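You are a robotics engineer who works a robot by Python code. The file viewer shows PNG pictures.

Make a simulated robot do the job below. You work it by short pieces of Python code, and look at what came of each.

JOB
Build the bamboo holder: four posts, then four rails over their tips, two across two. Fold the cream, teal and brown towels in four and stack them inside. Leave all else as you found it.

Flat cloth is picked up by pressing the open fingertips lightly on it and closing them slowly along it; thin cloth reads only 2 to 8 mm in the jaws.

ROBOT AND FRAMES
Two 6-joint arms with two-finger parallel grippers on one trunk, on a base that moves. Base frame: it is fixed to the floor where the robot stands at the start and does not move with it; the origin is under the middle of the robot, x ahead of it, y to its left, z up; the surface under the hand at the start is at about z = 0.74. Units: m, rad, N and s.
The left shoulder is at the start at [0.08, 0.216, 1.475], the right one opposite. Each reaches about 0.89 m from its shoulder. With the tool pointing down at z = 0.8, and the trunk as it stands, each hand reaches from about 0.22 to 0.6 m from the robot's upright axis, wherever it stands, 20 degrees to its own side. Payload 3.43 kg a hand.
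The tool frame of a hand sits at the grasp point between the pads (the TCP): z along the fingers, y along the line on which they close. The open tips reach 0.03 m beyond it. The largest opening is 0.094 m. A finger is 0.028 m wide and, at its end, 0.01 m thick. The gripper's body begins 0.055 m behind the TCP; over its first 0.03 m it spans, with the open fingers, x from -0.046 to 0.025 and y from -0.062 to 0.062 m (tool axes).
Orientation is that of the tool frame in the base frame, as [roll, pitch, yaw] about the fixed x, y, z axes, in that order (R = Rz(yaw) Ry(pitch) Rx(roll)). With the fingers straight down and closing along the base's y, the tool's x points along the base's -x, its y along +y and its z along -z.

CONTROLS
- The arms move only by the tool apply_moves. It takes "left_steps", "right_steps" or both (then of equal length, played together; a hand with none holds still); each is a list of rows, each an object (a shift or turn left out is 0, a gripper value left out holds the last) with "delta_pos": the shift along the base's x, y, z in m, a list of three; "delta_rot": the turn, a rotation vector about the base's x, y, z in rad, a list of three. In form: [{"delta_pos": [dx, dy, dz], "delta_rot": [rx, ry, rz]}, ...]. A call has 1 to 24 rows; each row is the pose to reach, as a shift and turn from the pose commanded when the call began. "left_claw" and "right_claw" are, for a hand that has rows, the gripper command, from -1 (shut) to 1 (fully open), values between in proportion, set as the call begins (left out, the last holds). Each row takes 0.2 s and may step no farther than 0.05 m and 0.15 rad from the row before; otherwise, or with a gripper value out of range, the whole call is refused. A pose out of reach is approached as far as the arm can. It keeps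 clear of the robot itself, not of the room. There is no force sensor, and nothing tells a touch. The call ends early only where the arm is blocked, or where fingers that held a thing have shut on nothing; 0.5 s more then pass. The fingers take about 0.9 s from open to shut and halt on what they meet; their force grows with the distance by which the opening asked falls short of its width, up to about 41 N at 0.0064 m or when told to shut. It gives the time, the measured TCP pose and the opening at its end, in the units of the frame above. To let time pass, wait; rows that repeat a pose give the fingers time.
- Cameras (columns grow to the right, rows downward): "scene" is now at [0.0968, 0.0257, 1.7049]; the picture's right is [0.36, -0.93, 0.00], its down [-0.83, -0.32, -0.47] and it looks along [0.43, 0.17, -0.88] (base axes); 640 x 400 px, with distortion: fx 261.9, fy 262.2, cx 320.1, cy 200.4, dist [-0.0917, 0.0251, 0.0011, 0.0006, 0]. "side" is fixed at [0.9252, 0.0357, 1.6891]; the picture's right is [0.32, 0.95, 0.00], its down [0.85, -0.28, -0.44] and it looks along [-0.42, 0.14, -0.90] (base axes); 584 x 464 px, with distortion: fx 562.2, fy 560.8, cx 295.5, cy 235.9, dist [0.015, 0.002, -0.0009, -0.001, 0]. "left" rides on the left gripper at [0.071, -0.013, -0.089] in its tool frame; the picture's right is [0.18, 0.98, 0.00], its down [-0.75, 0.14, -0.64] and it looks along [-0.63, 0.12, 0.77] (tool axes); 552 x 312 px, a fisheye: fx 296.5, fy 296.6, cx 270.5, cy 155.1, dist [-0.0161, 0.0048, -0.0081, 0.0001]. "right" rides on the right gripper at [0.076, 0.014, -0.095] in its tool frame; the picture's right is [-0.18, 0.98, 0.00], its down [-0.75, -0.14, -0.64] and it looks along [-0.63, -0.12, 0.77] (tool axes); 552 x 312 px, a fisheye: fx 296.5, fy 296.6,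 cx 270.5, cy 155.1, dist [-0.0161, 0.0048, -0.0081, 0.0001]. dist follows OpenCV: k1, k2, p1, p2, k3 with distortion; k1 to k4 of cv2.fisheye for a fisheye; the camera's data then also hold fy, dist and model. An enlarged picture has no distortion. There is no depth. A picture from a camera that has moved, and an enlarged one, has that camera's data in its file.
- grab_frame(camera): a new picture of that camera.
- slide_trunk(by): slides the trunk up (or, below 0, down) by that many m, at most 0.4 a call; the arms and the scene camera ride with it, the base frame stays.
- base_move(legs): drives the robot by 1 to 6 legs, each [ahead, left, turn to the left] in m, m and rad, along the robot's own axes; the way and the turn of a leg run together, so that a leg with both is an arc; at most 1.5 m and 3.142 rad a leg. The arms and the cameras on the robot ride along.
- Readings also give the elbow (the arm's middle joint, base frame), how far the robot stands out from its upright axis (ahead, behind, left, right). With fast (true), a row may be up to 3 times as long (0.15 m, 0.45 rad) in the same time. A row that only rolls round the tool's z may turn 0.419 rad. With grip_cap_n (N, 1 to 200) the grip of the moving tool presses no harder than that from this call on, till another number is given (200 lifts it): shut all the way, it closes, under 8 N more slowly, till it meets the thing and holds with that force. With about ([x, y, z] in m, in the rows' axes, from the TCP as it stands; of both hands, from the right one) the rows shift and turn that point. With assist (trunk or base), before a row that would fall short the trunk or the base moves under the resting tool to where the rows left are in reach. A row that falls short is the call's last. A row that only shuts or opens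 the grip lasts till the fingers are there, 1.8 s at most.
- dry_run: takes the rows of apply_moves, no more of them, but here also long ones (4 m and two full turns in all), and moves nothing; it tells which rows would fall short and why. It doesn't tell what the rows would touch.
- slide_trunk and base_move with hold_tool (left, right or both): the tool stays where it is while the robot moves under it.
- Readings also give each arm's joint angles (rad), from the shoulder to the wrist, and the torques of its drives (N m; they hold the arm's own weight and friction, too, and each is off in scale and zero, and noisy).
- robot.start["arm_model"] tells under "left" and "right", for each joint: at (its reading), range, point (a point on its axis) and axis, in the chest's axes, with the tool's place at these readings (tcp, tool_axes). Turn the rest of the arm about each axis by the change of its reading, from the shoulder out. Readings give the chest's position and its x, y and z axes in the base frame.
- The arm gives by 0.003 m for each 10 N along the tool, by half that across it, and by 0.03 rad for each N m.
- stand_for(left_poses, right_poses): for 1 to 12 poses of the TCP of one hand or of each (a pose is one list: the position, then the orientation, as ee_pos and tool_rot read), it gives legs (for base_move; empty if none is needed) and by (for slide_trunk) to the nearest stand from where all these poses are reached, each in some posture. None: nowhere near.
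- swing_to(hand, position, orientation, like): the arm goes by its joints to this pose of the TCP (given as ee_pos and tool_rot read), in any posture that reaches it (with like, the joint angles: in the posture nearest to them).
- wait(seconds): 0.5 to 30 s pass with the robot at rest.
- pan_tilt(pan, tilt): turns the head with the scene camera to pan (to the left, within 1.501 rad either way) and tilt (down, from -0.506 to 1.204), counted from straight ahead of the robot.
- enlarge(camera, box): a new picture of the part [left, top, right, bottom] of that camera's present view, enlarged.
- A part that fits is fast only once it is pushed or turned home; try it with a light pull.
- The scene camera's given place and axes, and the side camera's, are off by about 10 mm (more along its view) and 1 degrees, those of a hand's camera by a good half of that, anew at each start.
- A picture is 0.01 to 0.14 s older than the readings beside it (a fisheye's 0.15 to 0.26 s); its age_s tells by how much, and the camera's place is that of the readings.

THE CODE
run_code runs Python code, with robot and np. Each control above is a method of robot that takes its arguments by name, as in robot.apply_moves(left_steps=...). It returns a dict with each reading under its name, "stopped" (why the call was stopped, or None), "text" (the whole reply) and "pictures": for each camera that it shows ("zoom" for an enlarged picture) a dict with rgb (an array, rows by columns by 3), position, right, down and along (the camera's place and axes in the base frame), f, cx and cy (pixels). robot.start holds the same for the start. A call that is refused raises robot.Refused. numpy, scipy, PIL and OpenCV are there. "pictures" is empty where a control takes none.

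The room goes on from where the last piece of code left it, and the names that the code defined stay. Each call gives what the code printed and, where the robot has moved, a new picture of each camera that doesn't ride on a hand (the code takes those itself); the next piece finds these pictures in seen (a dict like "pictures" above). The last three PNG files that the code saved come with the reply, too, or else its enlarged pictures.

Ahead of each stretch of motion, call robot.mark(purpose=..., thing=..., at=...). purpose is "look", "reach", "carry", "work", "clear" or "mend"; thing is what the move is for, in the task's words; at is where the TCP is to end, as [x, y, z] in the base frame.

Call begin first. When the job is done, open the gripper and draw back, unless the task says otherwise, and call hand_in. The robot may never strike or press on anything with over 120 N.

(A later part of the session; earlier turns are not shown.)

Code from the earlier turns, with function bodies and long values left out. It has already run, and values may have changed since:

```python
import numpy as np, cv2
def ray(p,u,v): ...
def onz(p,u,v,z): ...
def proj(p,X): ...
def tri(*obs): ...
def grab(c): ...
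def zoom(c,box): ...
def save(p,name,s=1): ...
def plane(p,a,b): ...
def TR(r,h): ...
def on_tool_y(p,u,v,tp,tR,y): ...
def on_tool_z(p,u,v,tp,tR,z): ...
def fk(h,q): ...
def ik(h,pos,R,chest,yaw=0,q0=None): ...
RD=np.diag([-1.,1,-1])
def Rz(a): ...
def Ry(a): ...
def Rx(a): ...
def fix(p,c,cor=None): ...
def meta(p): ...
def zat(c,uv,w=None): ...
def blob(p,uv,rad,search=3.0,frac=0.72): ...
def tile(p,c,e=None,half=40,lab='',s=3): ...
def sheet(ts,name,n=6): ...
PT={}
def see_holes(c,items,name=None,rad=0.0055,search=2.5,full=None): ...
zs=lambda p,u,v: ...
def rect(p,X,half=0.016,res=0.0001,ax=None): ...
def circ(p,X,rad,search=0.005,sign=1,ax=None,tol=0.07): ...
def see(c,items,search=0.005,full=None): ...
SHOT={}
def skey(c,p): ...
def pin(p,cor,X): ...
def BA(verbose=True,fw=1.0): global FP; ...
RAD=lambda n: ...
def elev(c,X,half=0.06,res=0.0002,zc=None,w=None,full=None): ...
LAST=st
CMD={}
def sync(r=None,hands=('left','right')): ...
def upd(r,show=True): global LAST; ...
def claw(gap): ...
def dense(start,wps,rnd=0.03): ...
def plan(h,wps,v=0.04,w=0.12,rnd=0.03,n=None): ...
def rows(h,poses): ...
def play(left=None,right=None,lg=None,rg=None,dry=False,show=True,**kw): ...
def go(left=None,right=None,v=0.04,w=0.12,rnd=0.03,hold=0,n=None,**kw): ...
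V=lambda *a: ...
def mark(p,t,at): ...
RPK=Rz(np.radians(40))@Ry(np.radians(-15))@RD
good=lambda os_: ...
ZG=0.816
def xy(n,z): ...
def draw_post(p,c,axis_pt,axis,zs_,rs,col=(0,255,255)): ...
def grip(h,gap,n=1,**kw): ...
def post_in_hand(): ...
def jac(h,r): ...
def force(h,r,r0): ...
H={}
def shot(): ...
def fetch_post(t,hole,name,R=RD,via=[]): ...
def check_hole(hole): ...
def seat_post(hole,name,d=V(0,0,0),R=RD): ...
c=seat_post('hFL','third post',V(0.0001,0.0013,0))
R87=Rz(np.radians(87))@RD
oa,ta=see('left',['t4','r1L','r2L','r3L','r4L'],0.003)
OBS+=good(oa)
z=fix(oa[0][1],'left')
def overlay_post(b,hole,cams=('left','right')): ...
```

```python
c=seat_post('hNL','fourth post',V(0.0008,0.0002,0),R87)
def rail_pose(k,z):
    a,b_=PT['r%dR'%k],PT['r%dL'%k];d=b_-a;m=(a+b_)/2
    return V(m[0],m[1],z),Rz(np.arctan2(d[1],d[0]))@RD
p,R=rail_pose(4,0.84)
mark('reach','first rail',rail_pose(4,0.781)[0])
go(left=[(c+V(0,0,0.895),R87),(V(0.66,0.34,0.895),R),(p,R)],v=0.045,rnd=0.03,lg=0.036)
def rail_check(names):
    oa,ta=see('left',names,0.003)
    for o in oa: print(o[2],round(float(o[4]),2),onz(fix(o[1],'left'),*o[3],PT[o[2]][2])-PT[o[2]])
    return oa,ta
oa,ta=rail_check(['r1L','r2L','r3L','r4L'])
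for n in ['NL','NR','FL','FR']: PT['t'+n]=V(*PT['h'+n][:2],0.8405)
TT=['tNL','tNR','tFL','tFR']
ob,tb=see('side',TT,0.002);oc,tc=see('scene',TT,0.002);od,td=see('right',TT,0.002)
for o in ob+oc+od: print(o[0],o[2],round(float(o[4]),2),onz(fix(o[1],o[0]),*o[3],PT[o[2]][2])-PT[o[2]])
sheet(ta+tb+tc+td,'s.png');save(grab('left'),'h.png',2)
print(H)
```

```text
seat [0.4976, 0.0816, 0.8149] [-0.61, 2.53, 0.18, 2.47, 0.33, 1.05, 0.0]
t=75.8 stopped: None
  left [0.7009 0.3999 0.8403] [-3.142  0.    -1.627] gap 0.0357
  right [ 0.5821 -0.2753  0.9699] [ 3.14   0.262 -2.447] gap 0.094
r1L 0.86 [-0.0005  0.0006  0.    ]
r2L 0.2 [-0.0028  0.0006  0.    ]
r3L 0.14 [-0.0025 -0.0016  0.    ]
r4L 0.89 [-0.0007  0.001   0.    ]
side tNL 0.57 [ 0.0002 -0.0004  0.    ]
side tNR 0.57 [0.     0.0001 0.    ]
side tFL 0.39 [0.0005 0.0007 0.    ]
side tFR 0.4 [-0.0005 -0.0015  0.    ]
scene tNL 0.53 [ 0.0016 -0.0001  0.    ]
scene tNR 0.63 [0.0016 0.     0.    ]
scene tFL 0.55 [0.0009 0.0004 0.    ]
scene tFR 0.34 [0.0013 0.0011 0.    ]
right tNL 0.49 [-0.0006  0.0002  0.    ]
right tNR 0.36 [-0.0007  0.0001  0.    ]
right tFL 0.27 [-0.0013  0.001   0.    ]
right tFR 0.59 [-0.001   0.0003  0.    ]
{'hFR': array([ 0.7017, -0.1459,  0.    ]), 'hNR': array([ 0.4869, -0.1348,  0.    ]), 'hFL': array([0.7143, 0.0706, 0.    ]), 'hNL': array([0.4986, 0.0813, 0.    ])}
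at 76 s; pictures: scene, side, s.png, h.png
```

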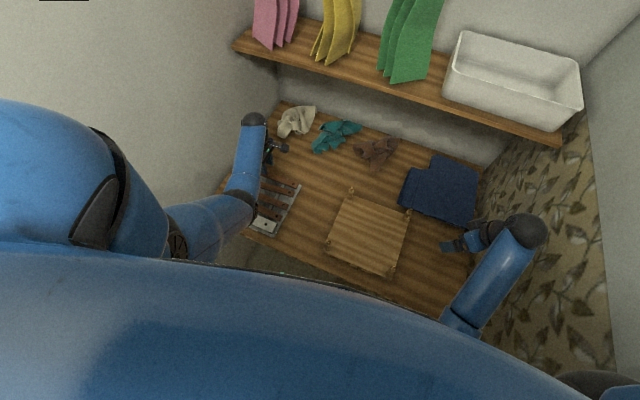

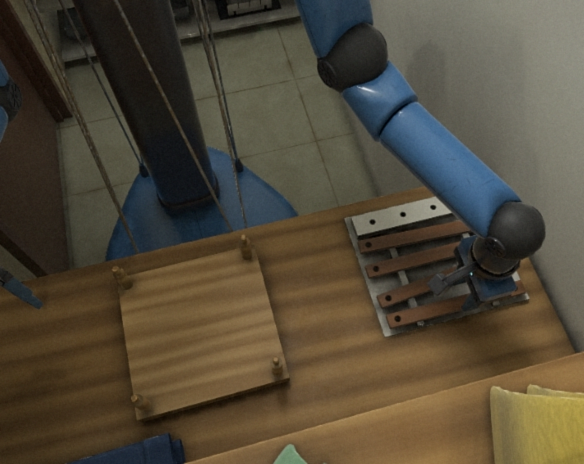

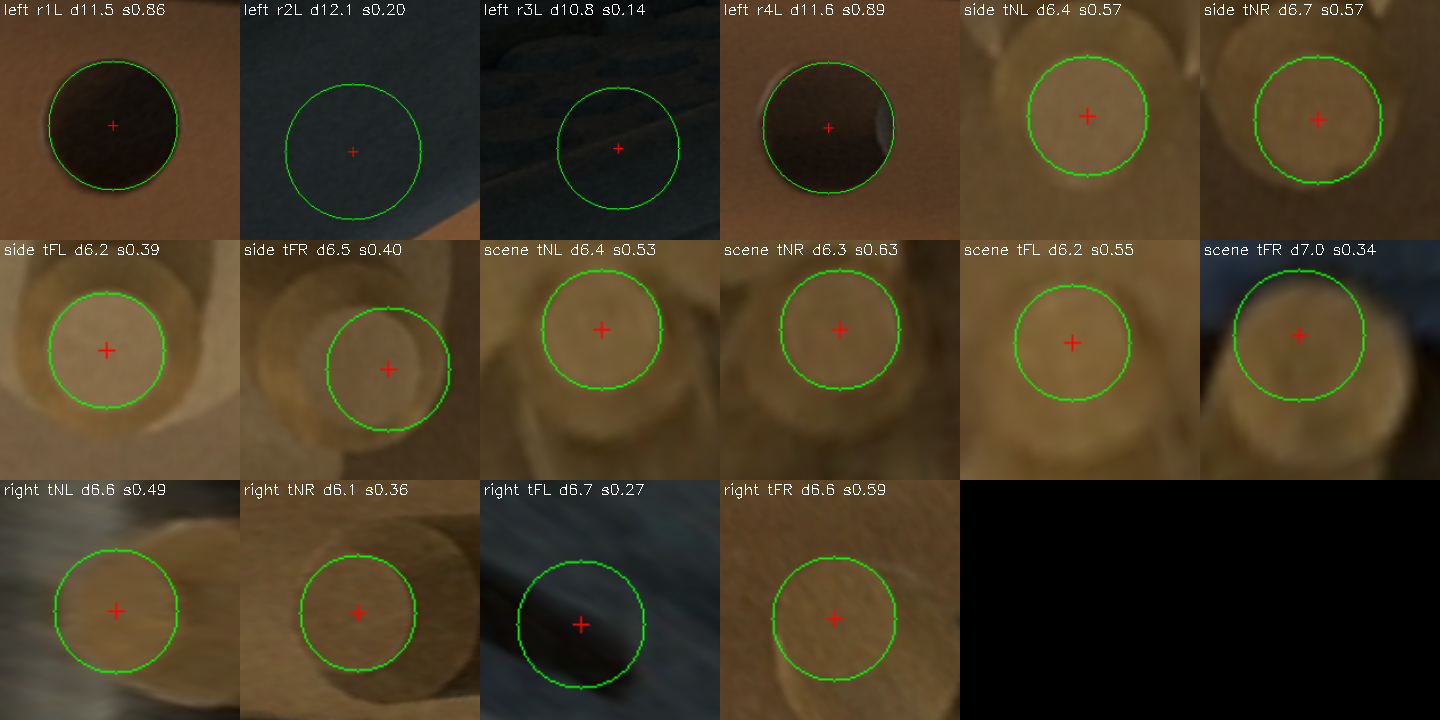

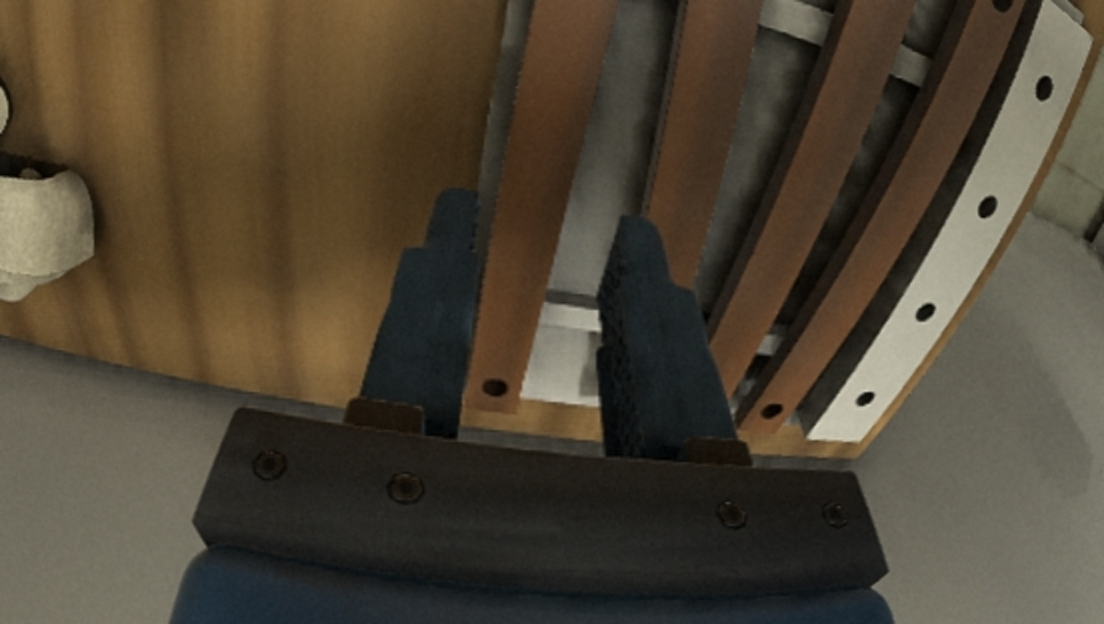

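```python
OFF=V(0.0003,0.0006,0);ZR=0.781
def span_pose(a,b_,z):
    A,B=PT['h'+a],PT['h'+b_];d=B-A;m=(A+B)/2
    return V(m[0],m[1],z)+OFF,Rz(np.arctan2(d[1],d[0]))@RD
def fetch_rail(k,a,b_,name,zh=0.874):
    p,R=rail_pose(k,ZR);p=p+OFF
    mark('reach',name,p)
    go(left=[(p+V(0,0,0.03),R),(p,R)],v=0.025,rnd=0.01,show=False)
    g0=LAST;grip('left',0,show=False);print('gap',LAST['left_finger_gap'],LAST['left_ee_pos'],p)
    assert 0.019<LAST['left_finger_gap']<0.027
    q,Q=span_pose(a,b_,zh)
    mark('carry',name,q)
    go(left=[(p+V(0,0,0.06),R),(V(p[0],p[1]-0.05,0.895),R),(V(q[0],q[1],0.895),Q),(q,Q)],v=0.04,rnd=0.02)
def rail_view(a,b_,cams=('side','scene','right')):
    tp,tR=TR(LAST,'left');ims=[];zt=tp[2]-(ZR-0.7644)
    for n,s in ((a,1),(b_,-1)):
        PT['rX']=tp+tR@V(s*0.108,0,ZR-0.7644);row=[]
        for c in cams:
            o,t=see(c,['rX'],0.004)
            if not o: continue
            X=onz(fix(o[0][1],c),*o[0][3],zt);print(n,c,'score %.2f'%o[0][4],'hole-post',(X-PT['h'+n])[:2]*1000)
            z=zat(c,proj(fix(grab(c),c),PT['rX']-V(0,0,0.02)),{'side':70,'scene':50,'right':70}[c])
            ims+=[t[0],cv2.resize(z['rgb'][:,(z['rgb'].shape[1]-z['rgb'].shape[0])//2:][:,:z['rgb'].shape[0]],(240,240),interpolation=cv2.INTER_AREA)]
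    del PT['rX'];sheet(ims,'s.png')
fetch_rail(4,'FR','FL','first rail');rail_view('FR','FL')
```

```text
gap 0.0227 [0.7009, 0.4004, 0.7809] [0.7016 0.4004 0.781 ]
t=81.1 stopped: None
  left [ 0.7074 -0.0378  0.8745] [ 3.142  0.    -1.625] gap 0.0227
  right [ 0.5821 -0.2751  0.97  ] [ 3.14   0.262 -2.447] gap 0.094
FR side score 0.41 hole-post [ 0.4545 -1.0826]
FR scene score 0.76 hole-post [ 1.5545 -0.3826]
FR right score 0.88 hole-post [1.1545 1.3174]
FL side score 0.68 hole-post [ 0.2711 -1.1468]
code8:15: RuntimeWarning: invalid value encountered in divide
  m=np.hypot(gx,gy);k=np.percentile(m,92);gx=gx/np.sqrt(m*m+k*k);gy=gy/np.sqrt(m*m+k*k)
FL scene score nan hole-post [3.6711 0.5532]
FL right score 0.18 hole-post [2.7711 2.8533]
at 81 s; pictures: scene, side, s.png
```

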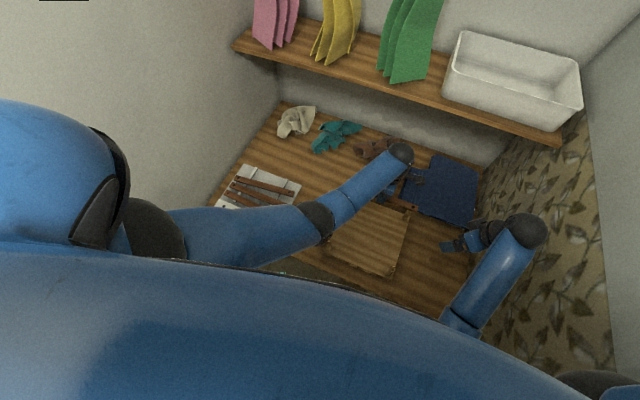

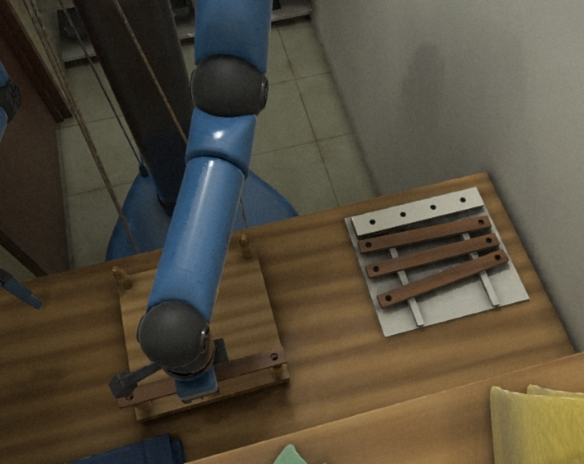

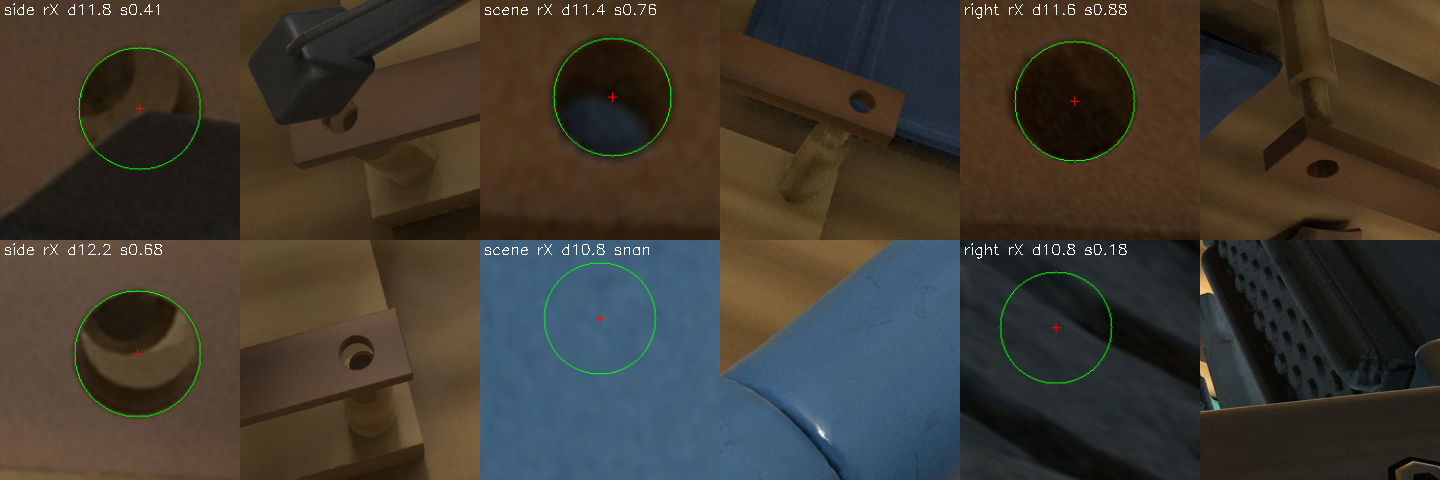

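```python
def lower_rail(name,d,zseat,dyaw=0):
    c=CMD['left'][0]+d;c[2]=0;R=Rz(dyaw)@CMD['left'][1]
    mark('work',name,c+V(0,0,zseat))
    go(left=[(c+V(0,0,0.870),R),(c+V(0,0,0.860),R)],v=0.004,rnd=0.002,show=False);print(LAST['left_ee_pos'],LAST['left_joint torques'])
    assert LAST['left_ee_pos'][2]<0.8615
    go(left=[(c+V(0,0,zseat-0.003),R)],v=0.005,show=False);print(LAST['left_ee_pos'],LAST['left_tool_rot'],LAST['left_joint torques'])
    return c,R
c,R=lower_rail('first rail',V(-0.0003,0.0011,0),0.846)
def ends(names,cams=('side','scene','right'),z=0.825):
    ims=[]
    for n in names:
        for cam in cams:
            uv=proj(fix(grab(cam),cam),xy('h'+n,z))
            q=zat(cam,uv,{'side':50,'scene':36,'right':60,'left':60}[cam])['rgb']
            ims.append(cv2.resize(q[:,(q.shape[1]-q.shape[0])//2:][:,:q.shape[0]],(400,400),interpolation=cv2.INTER_AREA))
    k=len(cams);save(np.vstack([np.hstack(ims[i:i+k]) for i in range(0,len(ims),k)]),'a.png')
ends(['FR','FL'])
```

```text
[0.7074, -0.0368, 0.8605] [-0.1, 19.2, 0.22, 6.76, 0.01, 0.07, -0.03]
[0.7075, -0.0368, 0.8459] [3.142, 0.0, -1.625] [-0.51, 17.31, 0.15, 5.66, -0.01, 0.32, 0.03]
at 84 s; pictures: scene, side, a.png
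```

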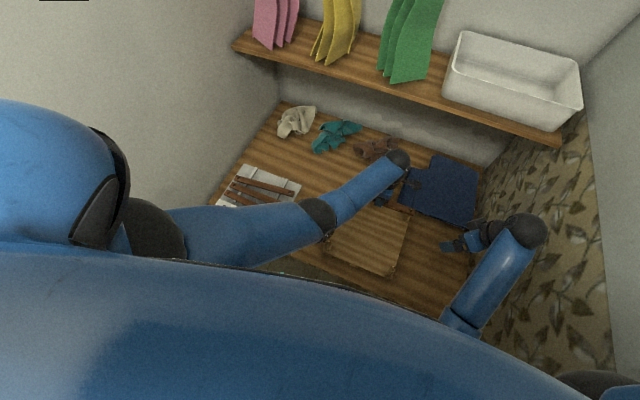

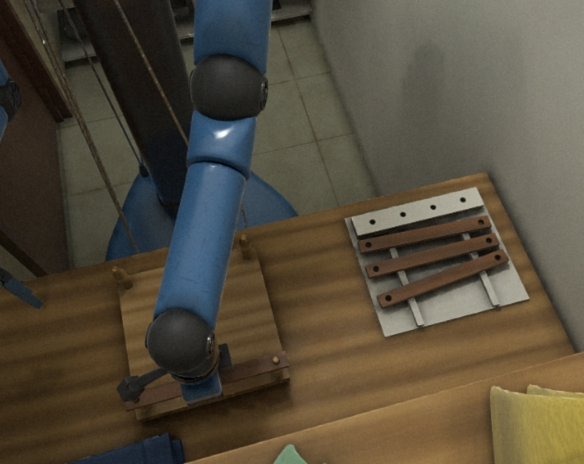

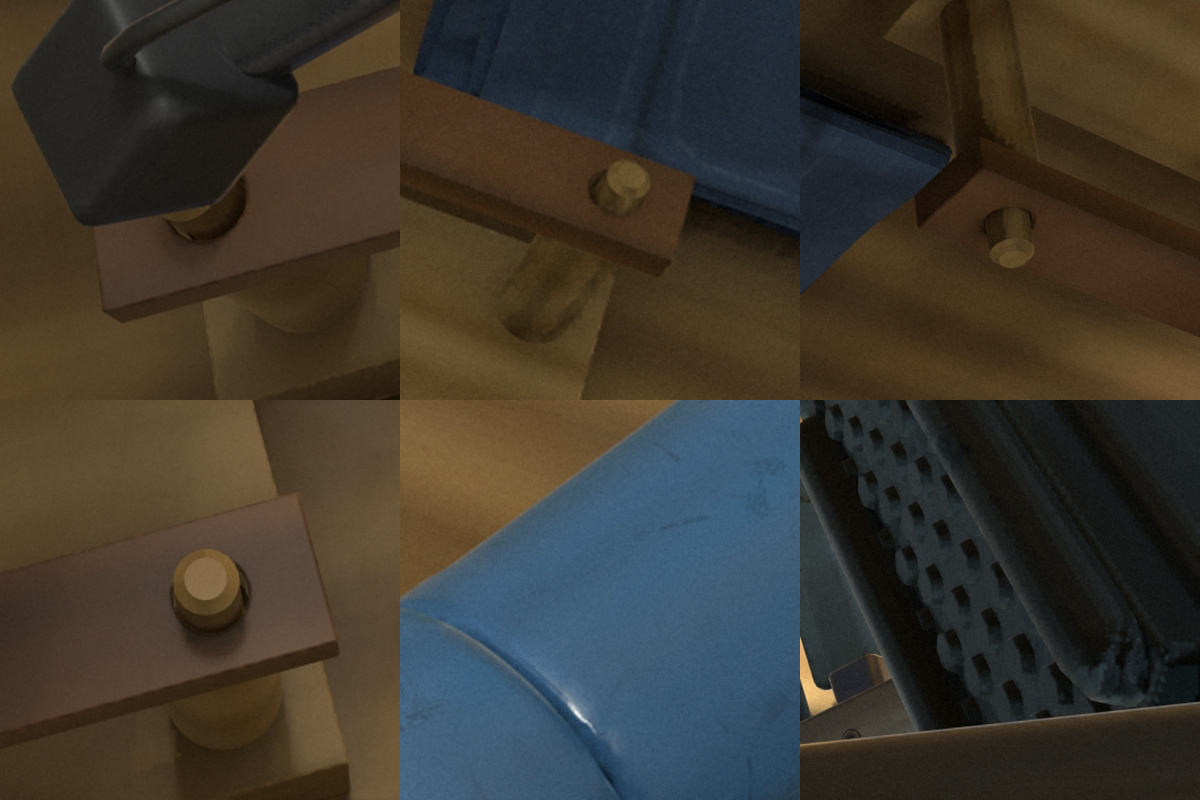

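```python
def leave_rail(c,R,zseat,name,k,nxt,gap=0.036,off=V(0,0,0)):
    mark('clear',name,c+V(0,0,0.895))
    go(left=[(c+V(0,0,zseat),R)],n=2,lg=gap,show=False)
    p,R2=rail_pose(k,0.84);p=p+OFF+off
    mark('reach',nxt,V(p[0],p[1],ZR))
    go(left=[(c+V(0,0,0.90),R),(V(p[0],p[1]-0.08,0.90),R2),(p,R2)],v=0.045,w=0.14,rnd=0.02,show=False)
    oa,ta=rail_check(['r%dL'%k]);e=onz(fix(oa[0][1],'left'),*oa[0][3],PT[oa[0][2]][2])-PT[oa[0][2]]
    return oa[0][4]>0.7 and np.abs(e).max()<0.002
OFF=V(0.0003,0.0006,0)
if leave_rail(c,R,0.846,'first rail',3,'second rail'):
    fetch_rail(3,'NR','NL','second rail');rail_view('NR','NL')
```

```text
r3L 0.61 [-0.0007  0.0029  0.    ]
at 87 s; pictures: scene, side, 417_zoom.png
```

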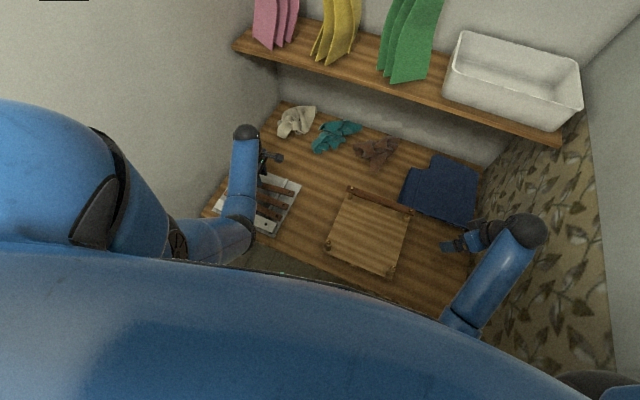

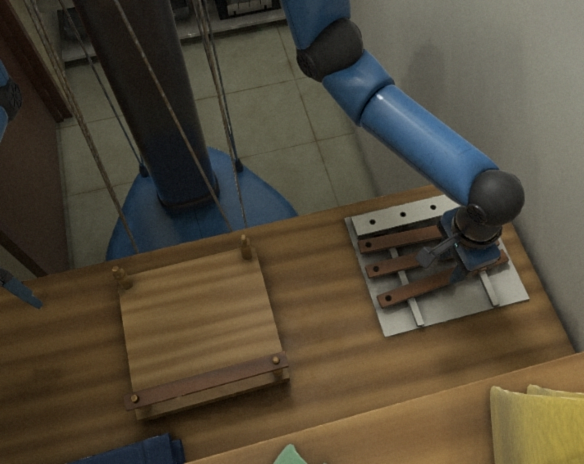

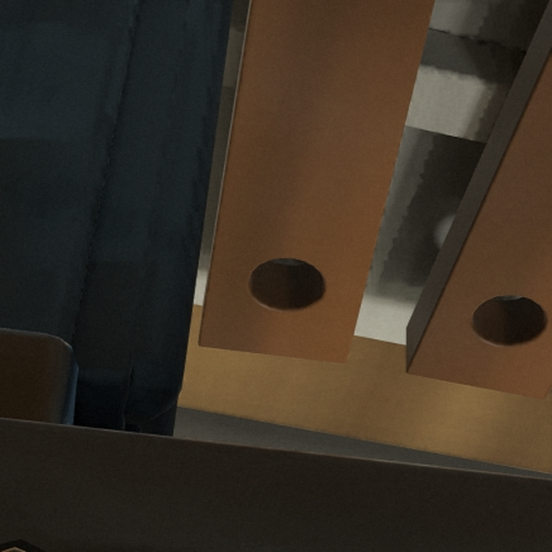

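```python
print(LAST['text'])
for cam,names in (('left',['r3L','r2L','r1L']),('side',['r3R','r2R','r1R','r3L']),('scene',['r3R','r2R'])):
    oa,ta=see(cam,names,0.005)
    for o in oa: print(cam,o[2],round(float(o[4]),2),onz(fix(o[1],cam),*o[3],PT[o[2]][2])-PT[o[2]],o[1]['position'],o[1]['age_s'])
```

```text
time_s: 87.5
left_ee_pos: [0.6496, 0.4, 0.8403]
left_tool_rot: [-3.14, 0.002, -1.524]
left_finger_gap: 0.0357
left_joint angles: [0.41, 0.309, 0.0, 1.297, 0.0, -1.604, 1.21]
left_joint torques: [-0.21, 13.93, 0.15, 7.31, -0.09, -0.05, 0.02]
left_elbow: [0.357, 0.273, 1.071]
right_ee_pos: [0.582, -0.2754, 0.9699]
right_tool_rot: [3.14, 0.262, -2.447]
right_finger_gap: 0.094
right_joint angles: [0.284, 0.003, 0.0, 2.086, 0.234, -1.932, -0.881]
right_joint torques: [-0.98, 8.06, 0.19, 4.63, 0.29, 0.08, -0.11]
right_elbow: [0.259, -0.226, 1.043]
left joints allow a turn about the tool's z of: [4.189, -1.745]
trunk travel left (down, up): [-0.737, 0.103]
robot x, y, heading: [0.1424, -0.0017, -0.001]
stands out: [0.56, 0.36, 0.45, 0.36]
chest position: [0.1431, 0.0001, 1.4052]
chest axes: [[1.0, -0.0016, -0.0002], [0.0016, 1.0, 0.0], [0.0002, 0.0, 1.0]]
head pan, tilt: [0.367, 1.086]
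left r3L 0.9 [-0.0007  0.0038  0.    ] [0.665  0.3297 0.9288] 0.2
left r2L 0.81 [-0.0009  0.0037  0.    ] [0.665  0.3297 0.9288] 0.2
left r1L 0.21 [-0.0021  0.0013  0.    ] [0.665  0.3297 0.9288] 0.2
side r3R 0.86 [-0.0001  0.      0.    ] [0.9252 0.0357 1.6891] 0.126
side r2R 0.86 [0. 0. 0.] [0.9252 0.0357 1.6891] 0.126
side r1R 0.78 [ 0.     -0.0001  0.    ] [0.9252 0.0357 1.6891] 0.126
side r3L 0.29 [-0.0001  0.0001  0.    ] [0.9252 0.0357 1.6891] 0.126
scene r3R 0.82 [0.0004 0.0001 0.    ] [0.2396 0.0255 1.6349] 0.133
scene r2R 0.82 [0.0004 0.0001 0.    ] [0.2396 0.0255 1.6349] 0.133
at 87 s; pictures: 427_zoom.png, 429_zoom.png, 430_zoom.png
```

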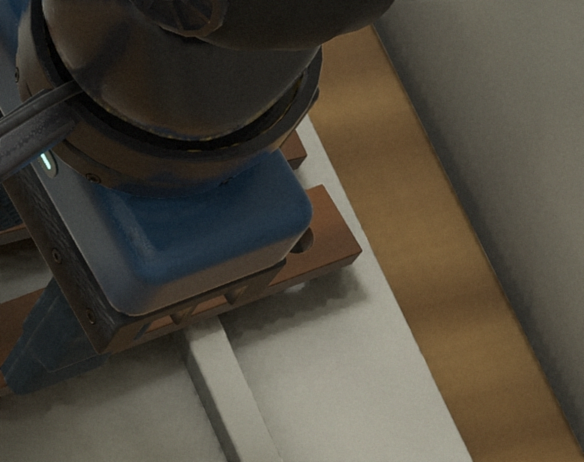

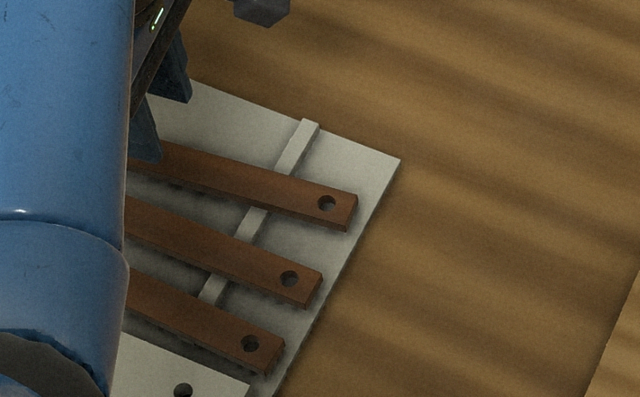

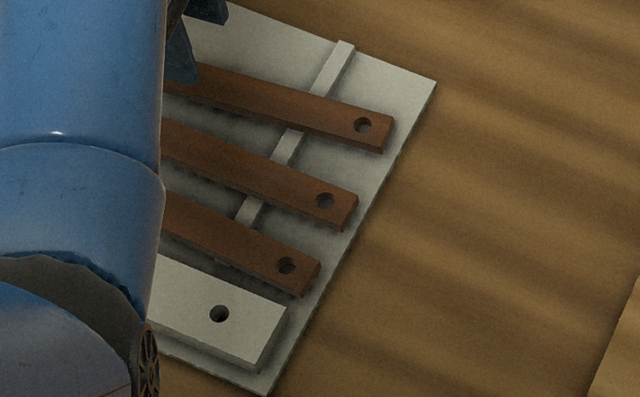

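```python
OFF=V(0.0003,0.0012,0)
fetch_rail(3,'NR','NL','second rail');rail_view('NR','NL')
```

```text
gap 0.0227 [0.6498, 0.3998, 0.7806] [0.6506 0.4003 0.781 ]
t=92.9 stopped: None
  left [ 0.4917 -0.0256  0.874 ] [ 3.138  0.004 -1.623] gap 0.0227
  right [ 0.5821 -0.2751  0.97  ] [ 3.14   0.262 -2.447] gap 0.094
NR side score 0.77 hole-post [ 0.2234 -0.4711]
NR scene score 0.63 hole-post [ 1.8604 -0.3724]
NR right score 0.74 hole-post [-0.9671  3.1807]
NL side score 0.35 hole-post [ 0.559  -0.6086]
NL scene score 0.05 hole-post [-3.0802 -1.6005]
NL right score 0.43 hole-post [-0.5283  6.2427]
at 93 s; pictures: scene, side, s.png
```

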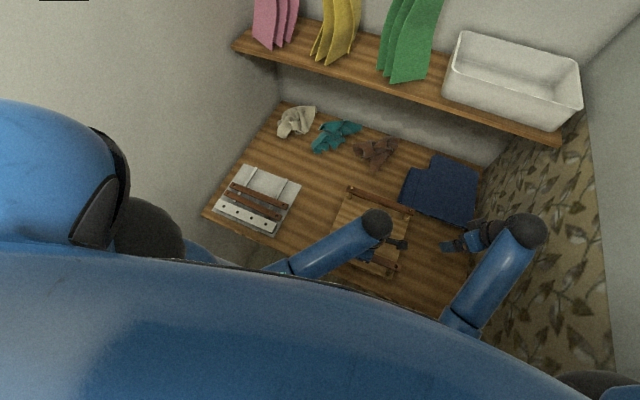

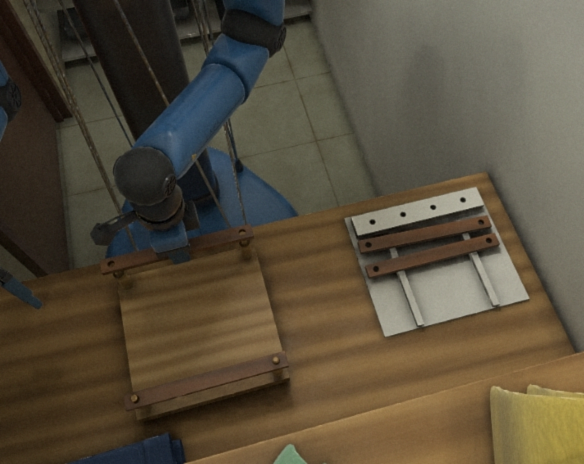

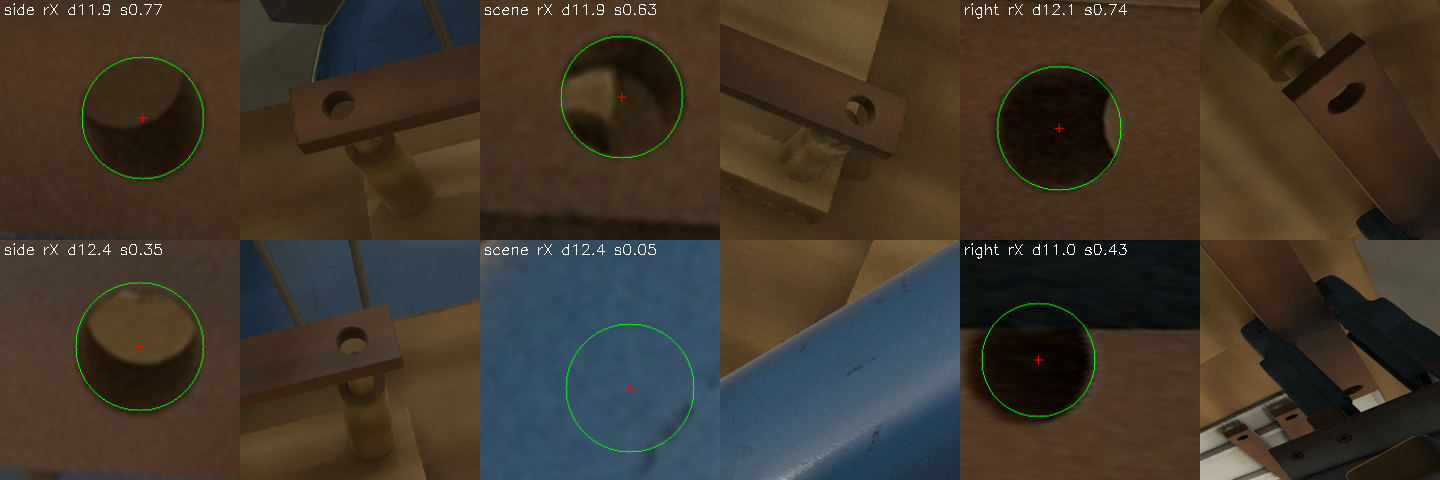

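```python
c,R=lower_rail('second rail',V(-0.0003,0.0004,0),0.846)
ends(['NR','NL'])
```

```text
[0.4914, -0.0255, 0.8605] [0.04, 8.5, 0.11, 7.03, -0.01, 0.06, -0.02]
[0.4918, -0.0262, 0.8457] [-3.14, 0.004, -1.621] [-0.87, 6.44, 0.19, 5.78, 0.32, 0.12, 0.04]
at 96 s; pictures: scene, side, a.png
```

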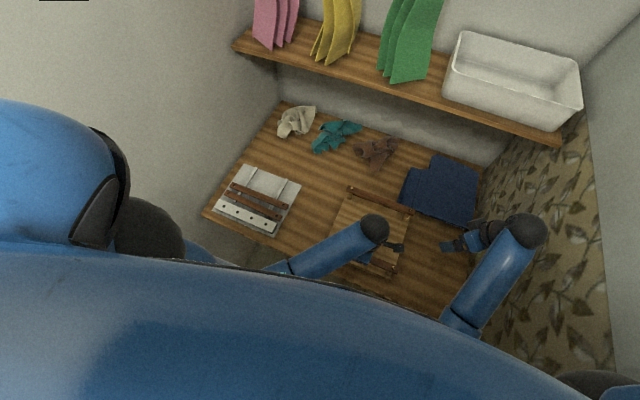

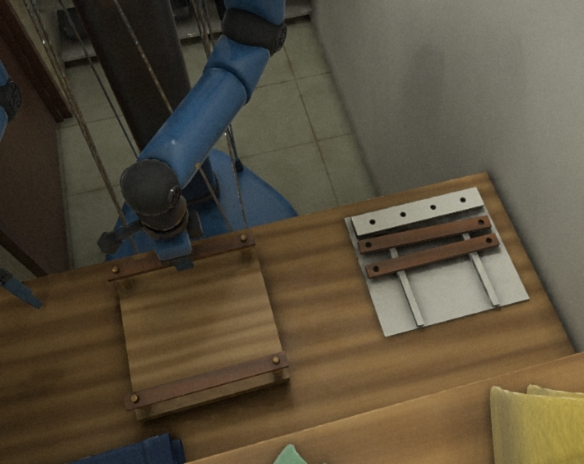

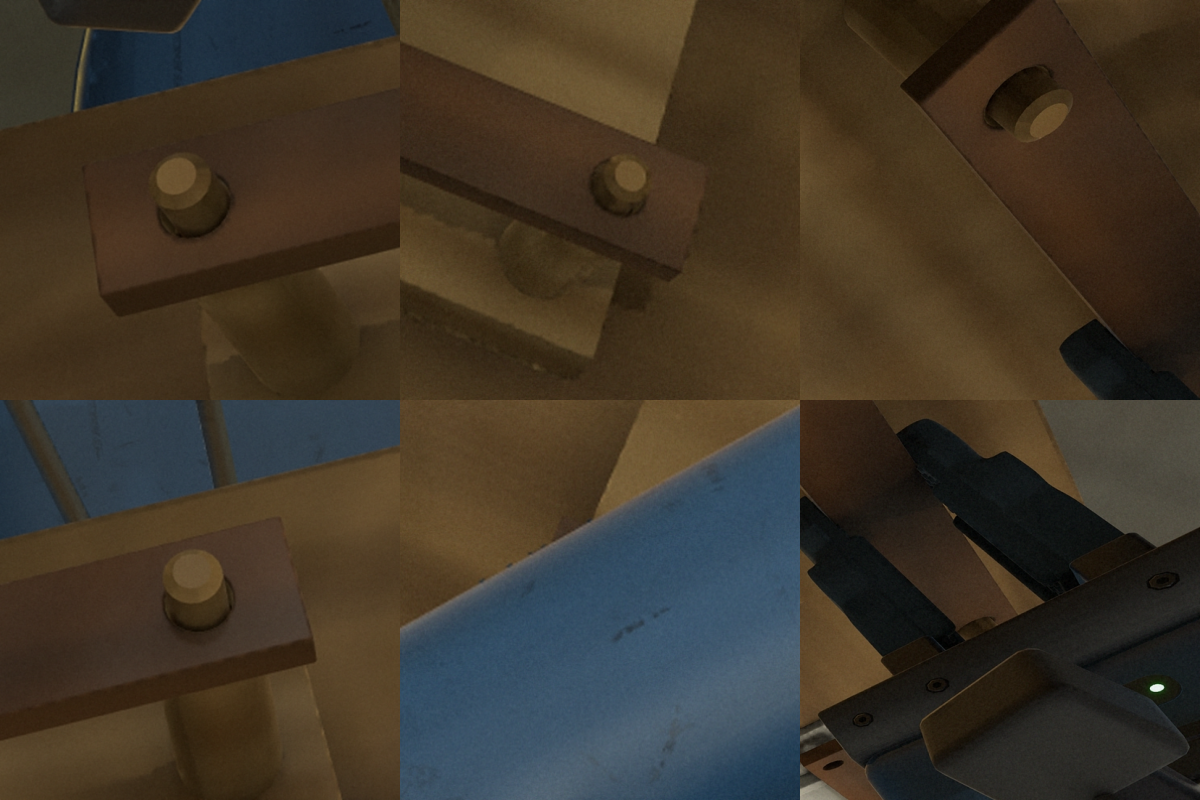

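```python
def leave_rail(c,R,zseat,name,k,nxt,gap=0.036,off=V(0,0,0),**kw):
    mark('clear',name,c+V(0,0,0.895))
    go(left=[(c+V(0,0,zseat),R)],n=2,lg=gap,show=False)
    p,R2=rail_pose(k,0.83);p=p+OFF+off
    mark('reach',nxt,V(p[0],p[1],ZR))
    go(left=[(c+V(0,0,0.90),R),(V(p[0],p[1]-0.08,0.90),R2),(p,R2)],v=0.045,w=0.14,rnd=0.02,show=False,**kw)
    oa,ta=see('side',['r%dR'%k],0.004);e=onz(fix(oa[0][1],'side'),*oa[0][3],PT[oa[0][2]][2])-PT[oa[0][2]];print(oa[0][4],e)
    return oa[0][4]>0.7 and np.abs(e).max()<0.001
if leave_rail(c,R,0.846,'second rail',2,'third rail',right=[(V(0.58,-0.298,0.975),RPK)],rg=0.04):
    fetch_rail(2,'NR','FR','third rail');rail_view('NR','FR')
```

```text
0.8818699 [0.0001 0.     0.    ]
gap 0.0227 [0.6031, 0.4009, 0.781] [0.6039 0.4007 0.781 ]
t=105.4 stopped: None
  left [ 0.5937 -0.1397  0.8741] [-3.14   0.002  3.086] gap 0.0227
  right [ 0.5796 -0.2982  0.9753] [ 3.14   0.262 -2.447] gap 0.0401
NR side score 0.12 hole-post [-0.8983  2.7384]
NR scene score 0.75 hole-post [0.2203 2.0379]
NR right score 0.61 hole-post [-2.3956  4.4436]
FR side score 0.78 hole-post [-1.7935  1.0825]
FR scene score 0.12 hole-post [-2.5088 -2.318 ]
FR right score 0.22 hole-post [-0.7034 -1.1386]
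at 105 s; pictures: scene, side, s.png
```

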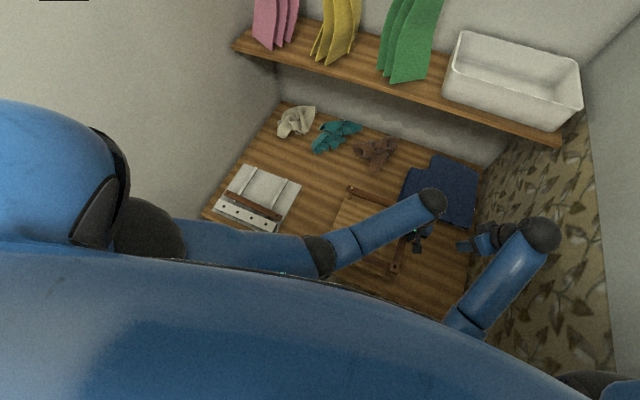

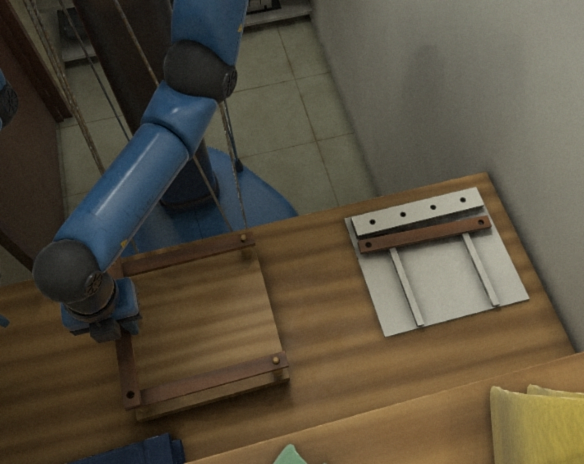

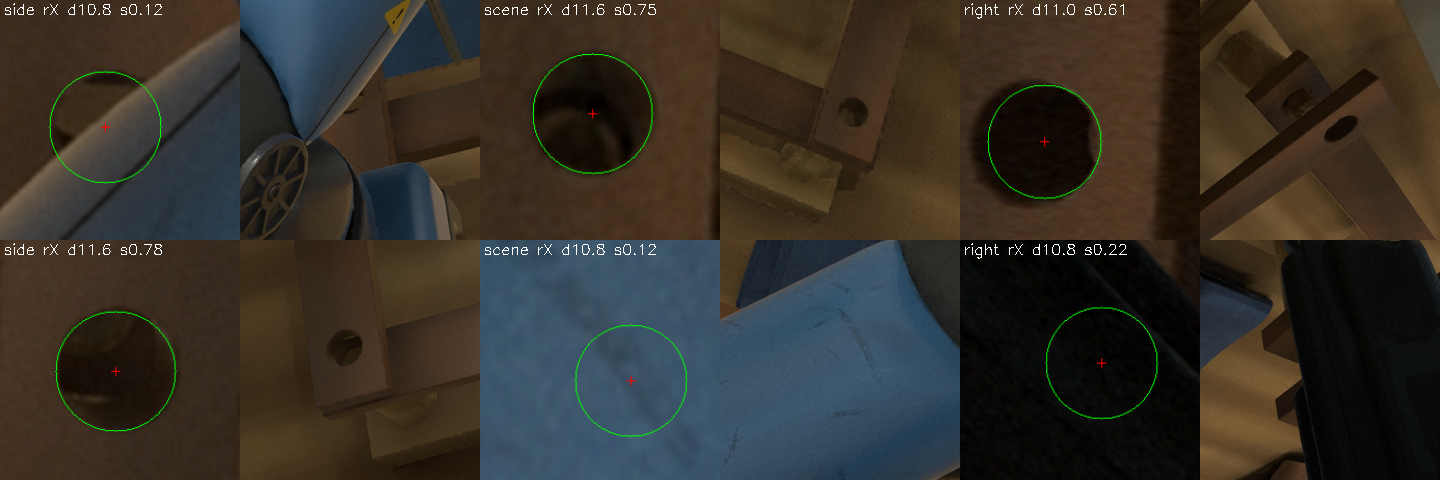

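```python
c,R=lower_rail('third rail',V(0.0013,-0.0015,0),0.855,0.003)
ends(['NR','FR'],z=0.835)
```

```text
[0.5957, -0.1412, 0.8604] [-0.1, 16.87, 0.14, 7.21, -0.01, 0.06, -0.02]
[0.595, -0.1416, 0.8559] [-3.14, 0.0, 3.086] [0.26, 14.0, 0.21, 5.2, -0.02, 0.21, -0.06]
at 107 s; pictures: scene, side, a.png
```

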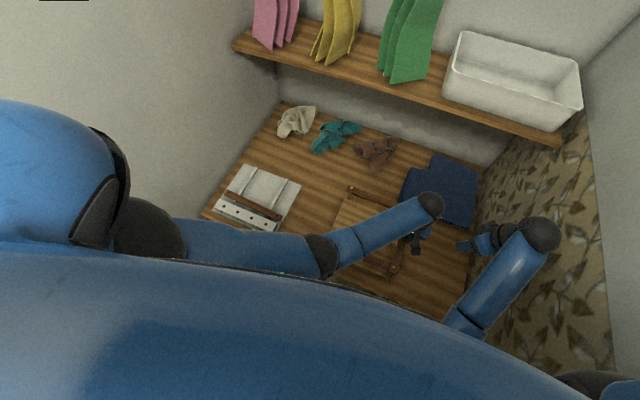

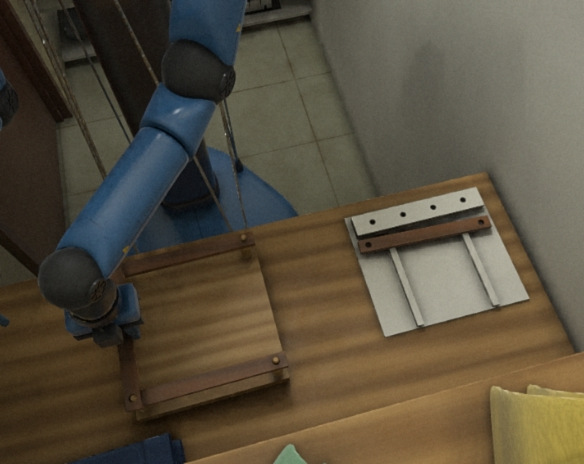

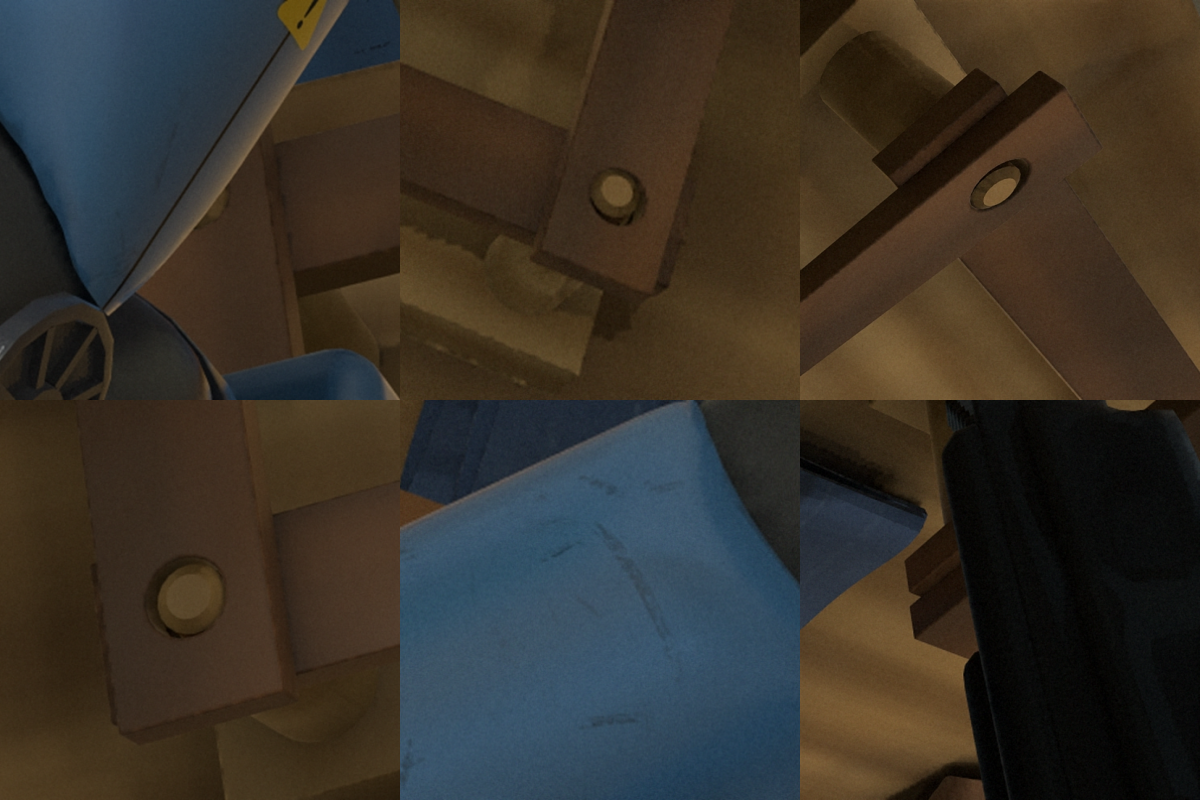

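```python
p,R1=rail_pose(1,0.765);ims=[]
for cam in ('side','scene'):
    z=fix(zat(cam,proj(fix(grab(cam),cam),p)),cam)
    im,P=rect(z,p,0.04,0.000125,(R1[:,0],R1[:,1]));im=im.copy()
    for d in (-0.012,0.012,0.02,0.025,0.03):
        r_=int(320+d/0.000125);cv2.line(im,(0,r_),(60,r_),(0,255,255),1);cv2.line(im,(300,r_),(340,r_),(0,255,255),1);cv2.putText(im,str(d),(62,r_),0,0.4,(0,255,255),1)
    ims.append(im)
save(np.hstack(ims),'a.png')
```

```text
at 107 s; pictures: a.png
```

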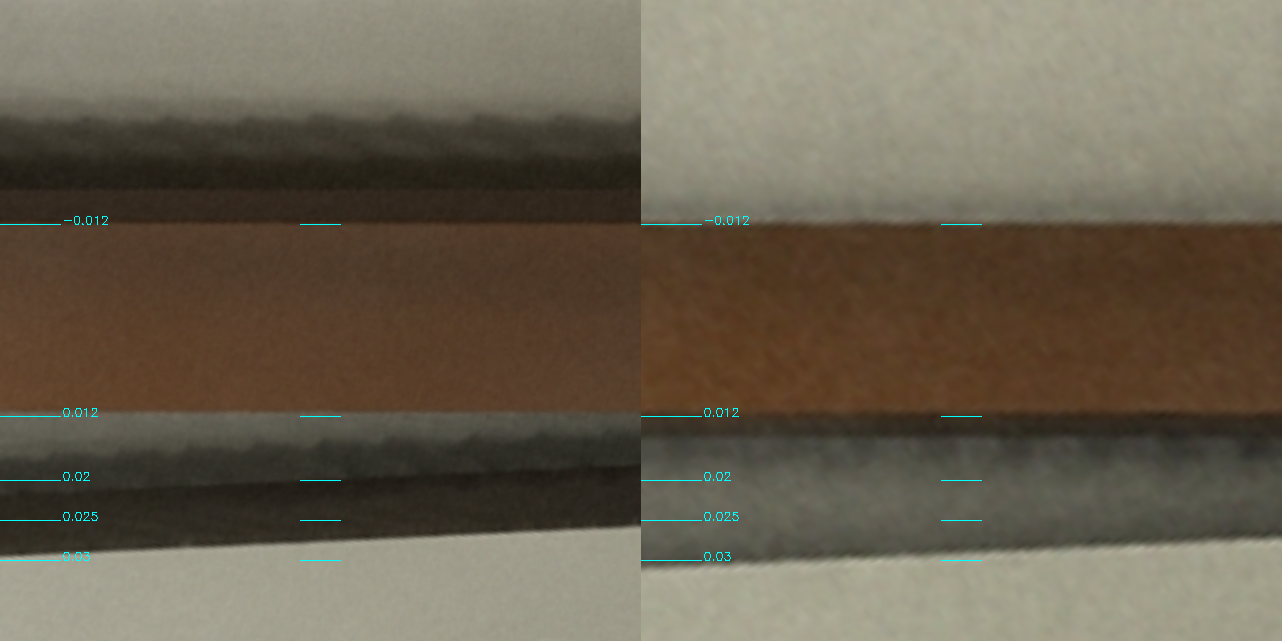

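```python
OFF=V(0.0011,0.0008,0)
if leave_rail(c,R,0.856,'third rail',1,'fourth rail',gap=0.030):
    print(LAST['left_finger_gap'],LAST['left_ee_pos'])
    fetch_rail(1,'NL','FL','fourth rail');rail_view('NL','FL')
```

```text
0.82912135 [ 0.     -0.0001  0.    ]
0.0297 [0.5599, 0.4049, 0.83]
gap 0.0227 [0.5605, 0.4048, 0.7811] [0.5611 0.4042 0.781 ]
t=117.4 stopped: None
  left [0.6065 0.0761 0.8738] [-3.142  0.     3.091] gap 0.0227
  right [ 0.5796 -0.2984  0.9752] [ 3.14   0.262 -2.447] gap 0.0401
NL side score 0.23 hole-post [1.8368 2.1165]
NL scene score 0.64 hole-post [1.1368 1.7165]
NL right score 0.25 hole-post [-1.9632  1.7165]
FL side score 0.80 hole-post [-1.0247  2.2573]
FL scene score 0.19 hole-post [ 0.7753 -2.8427]
FL right score 0.30 hole-post [-1.8247  2.2573]
at 117 s; pictures: scene, side, s.png
```

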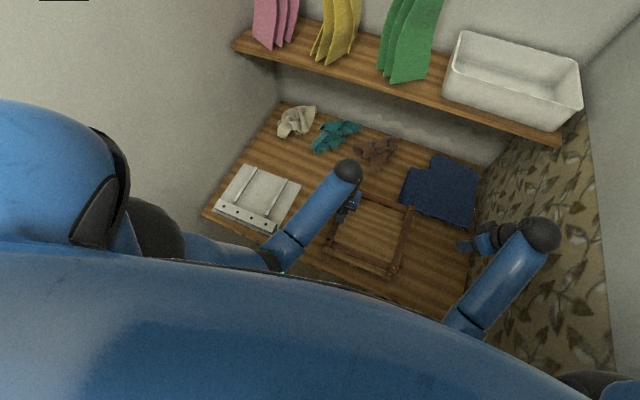

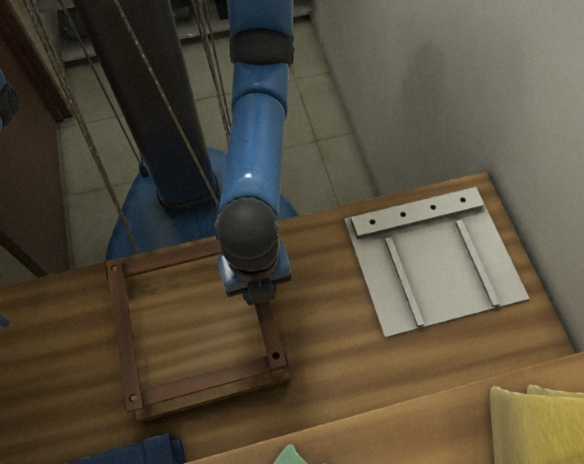

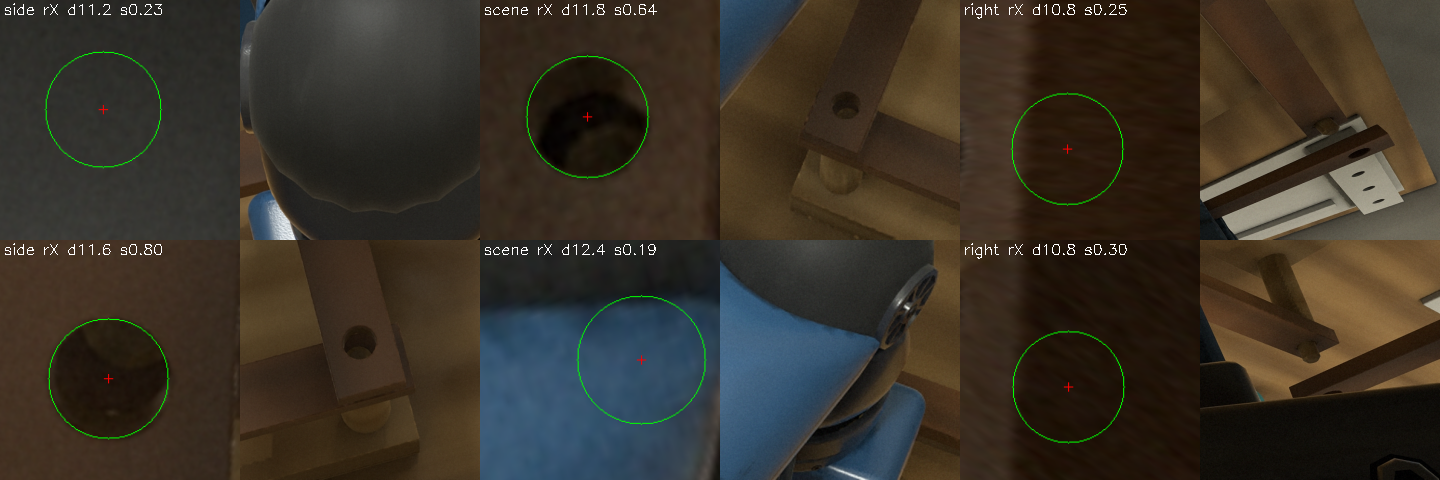

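```python
c,R=lower_rail('fourth rail',V(0.001,-0.0017,0),0.856,0.0)
ends(['NL','FL'],cams=('side','scene'),z=0.835)
ZT=zoom('scene',[265,90,415,185]);save(ZT,'t.png',2)
```

```text
[0.6075, 0.0743, 0.8601] [-0.1, 11.72, 0.22, 7.16, -0.02, 0.05, -0.01]
[0.6072, 0.074, 0.8559] [-3.142, -0.002, 3.086] [-0.46, 10.16, 0.19, 5.56, 0.21, 0.19, -0.08]
at 120 s; pictures: scene, side, a.png, t.png
```

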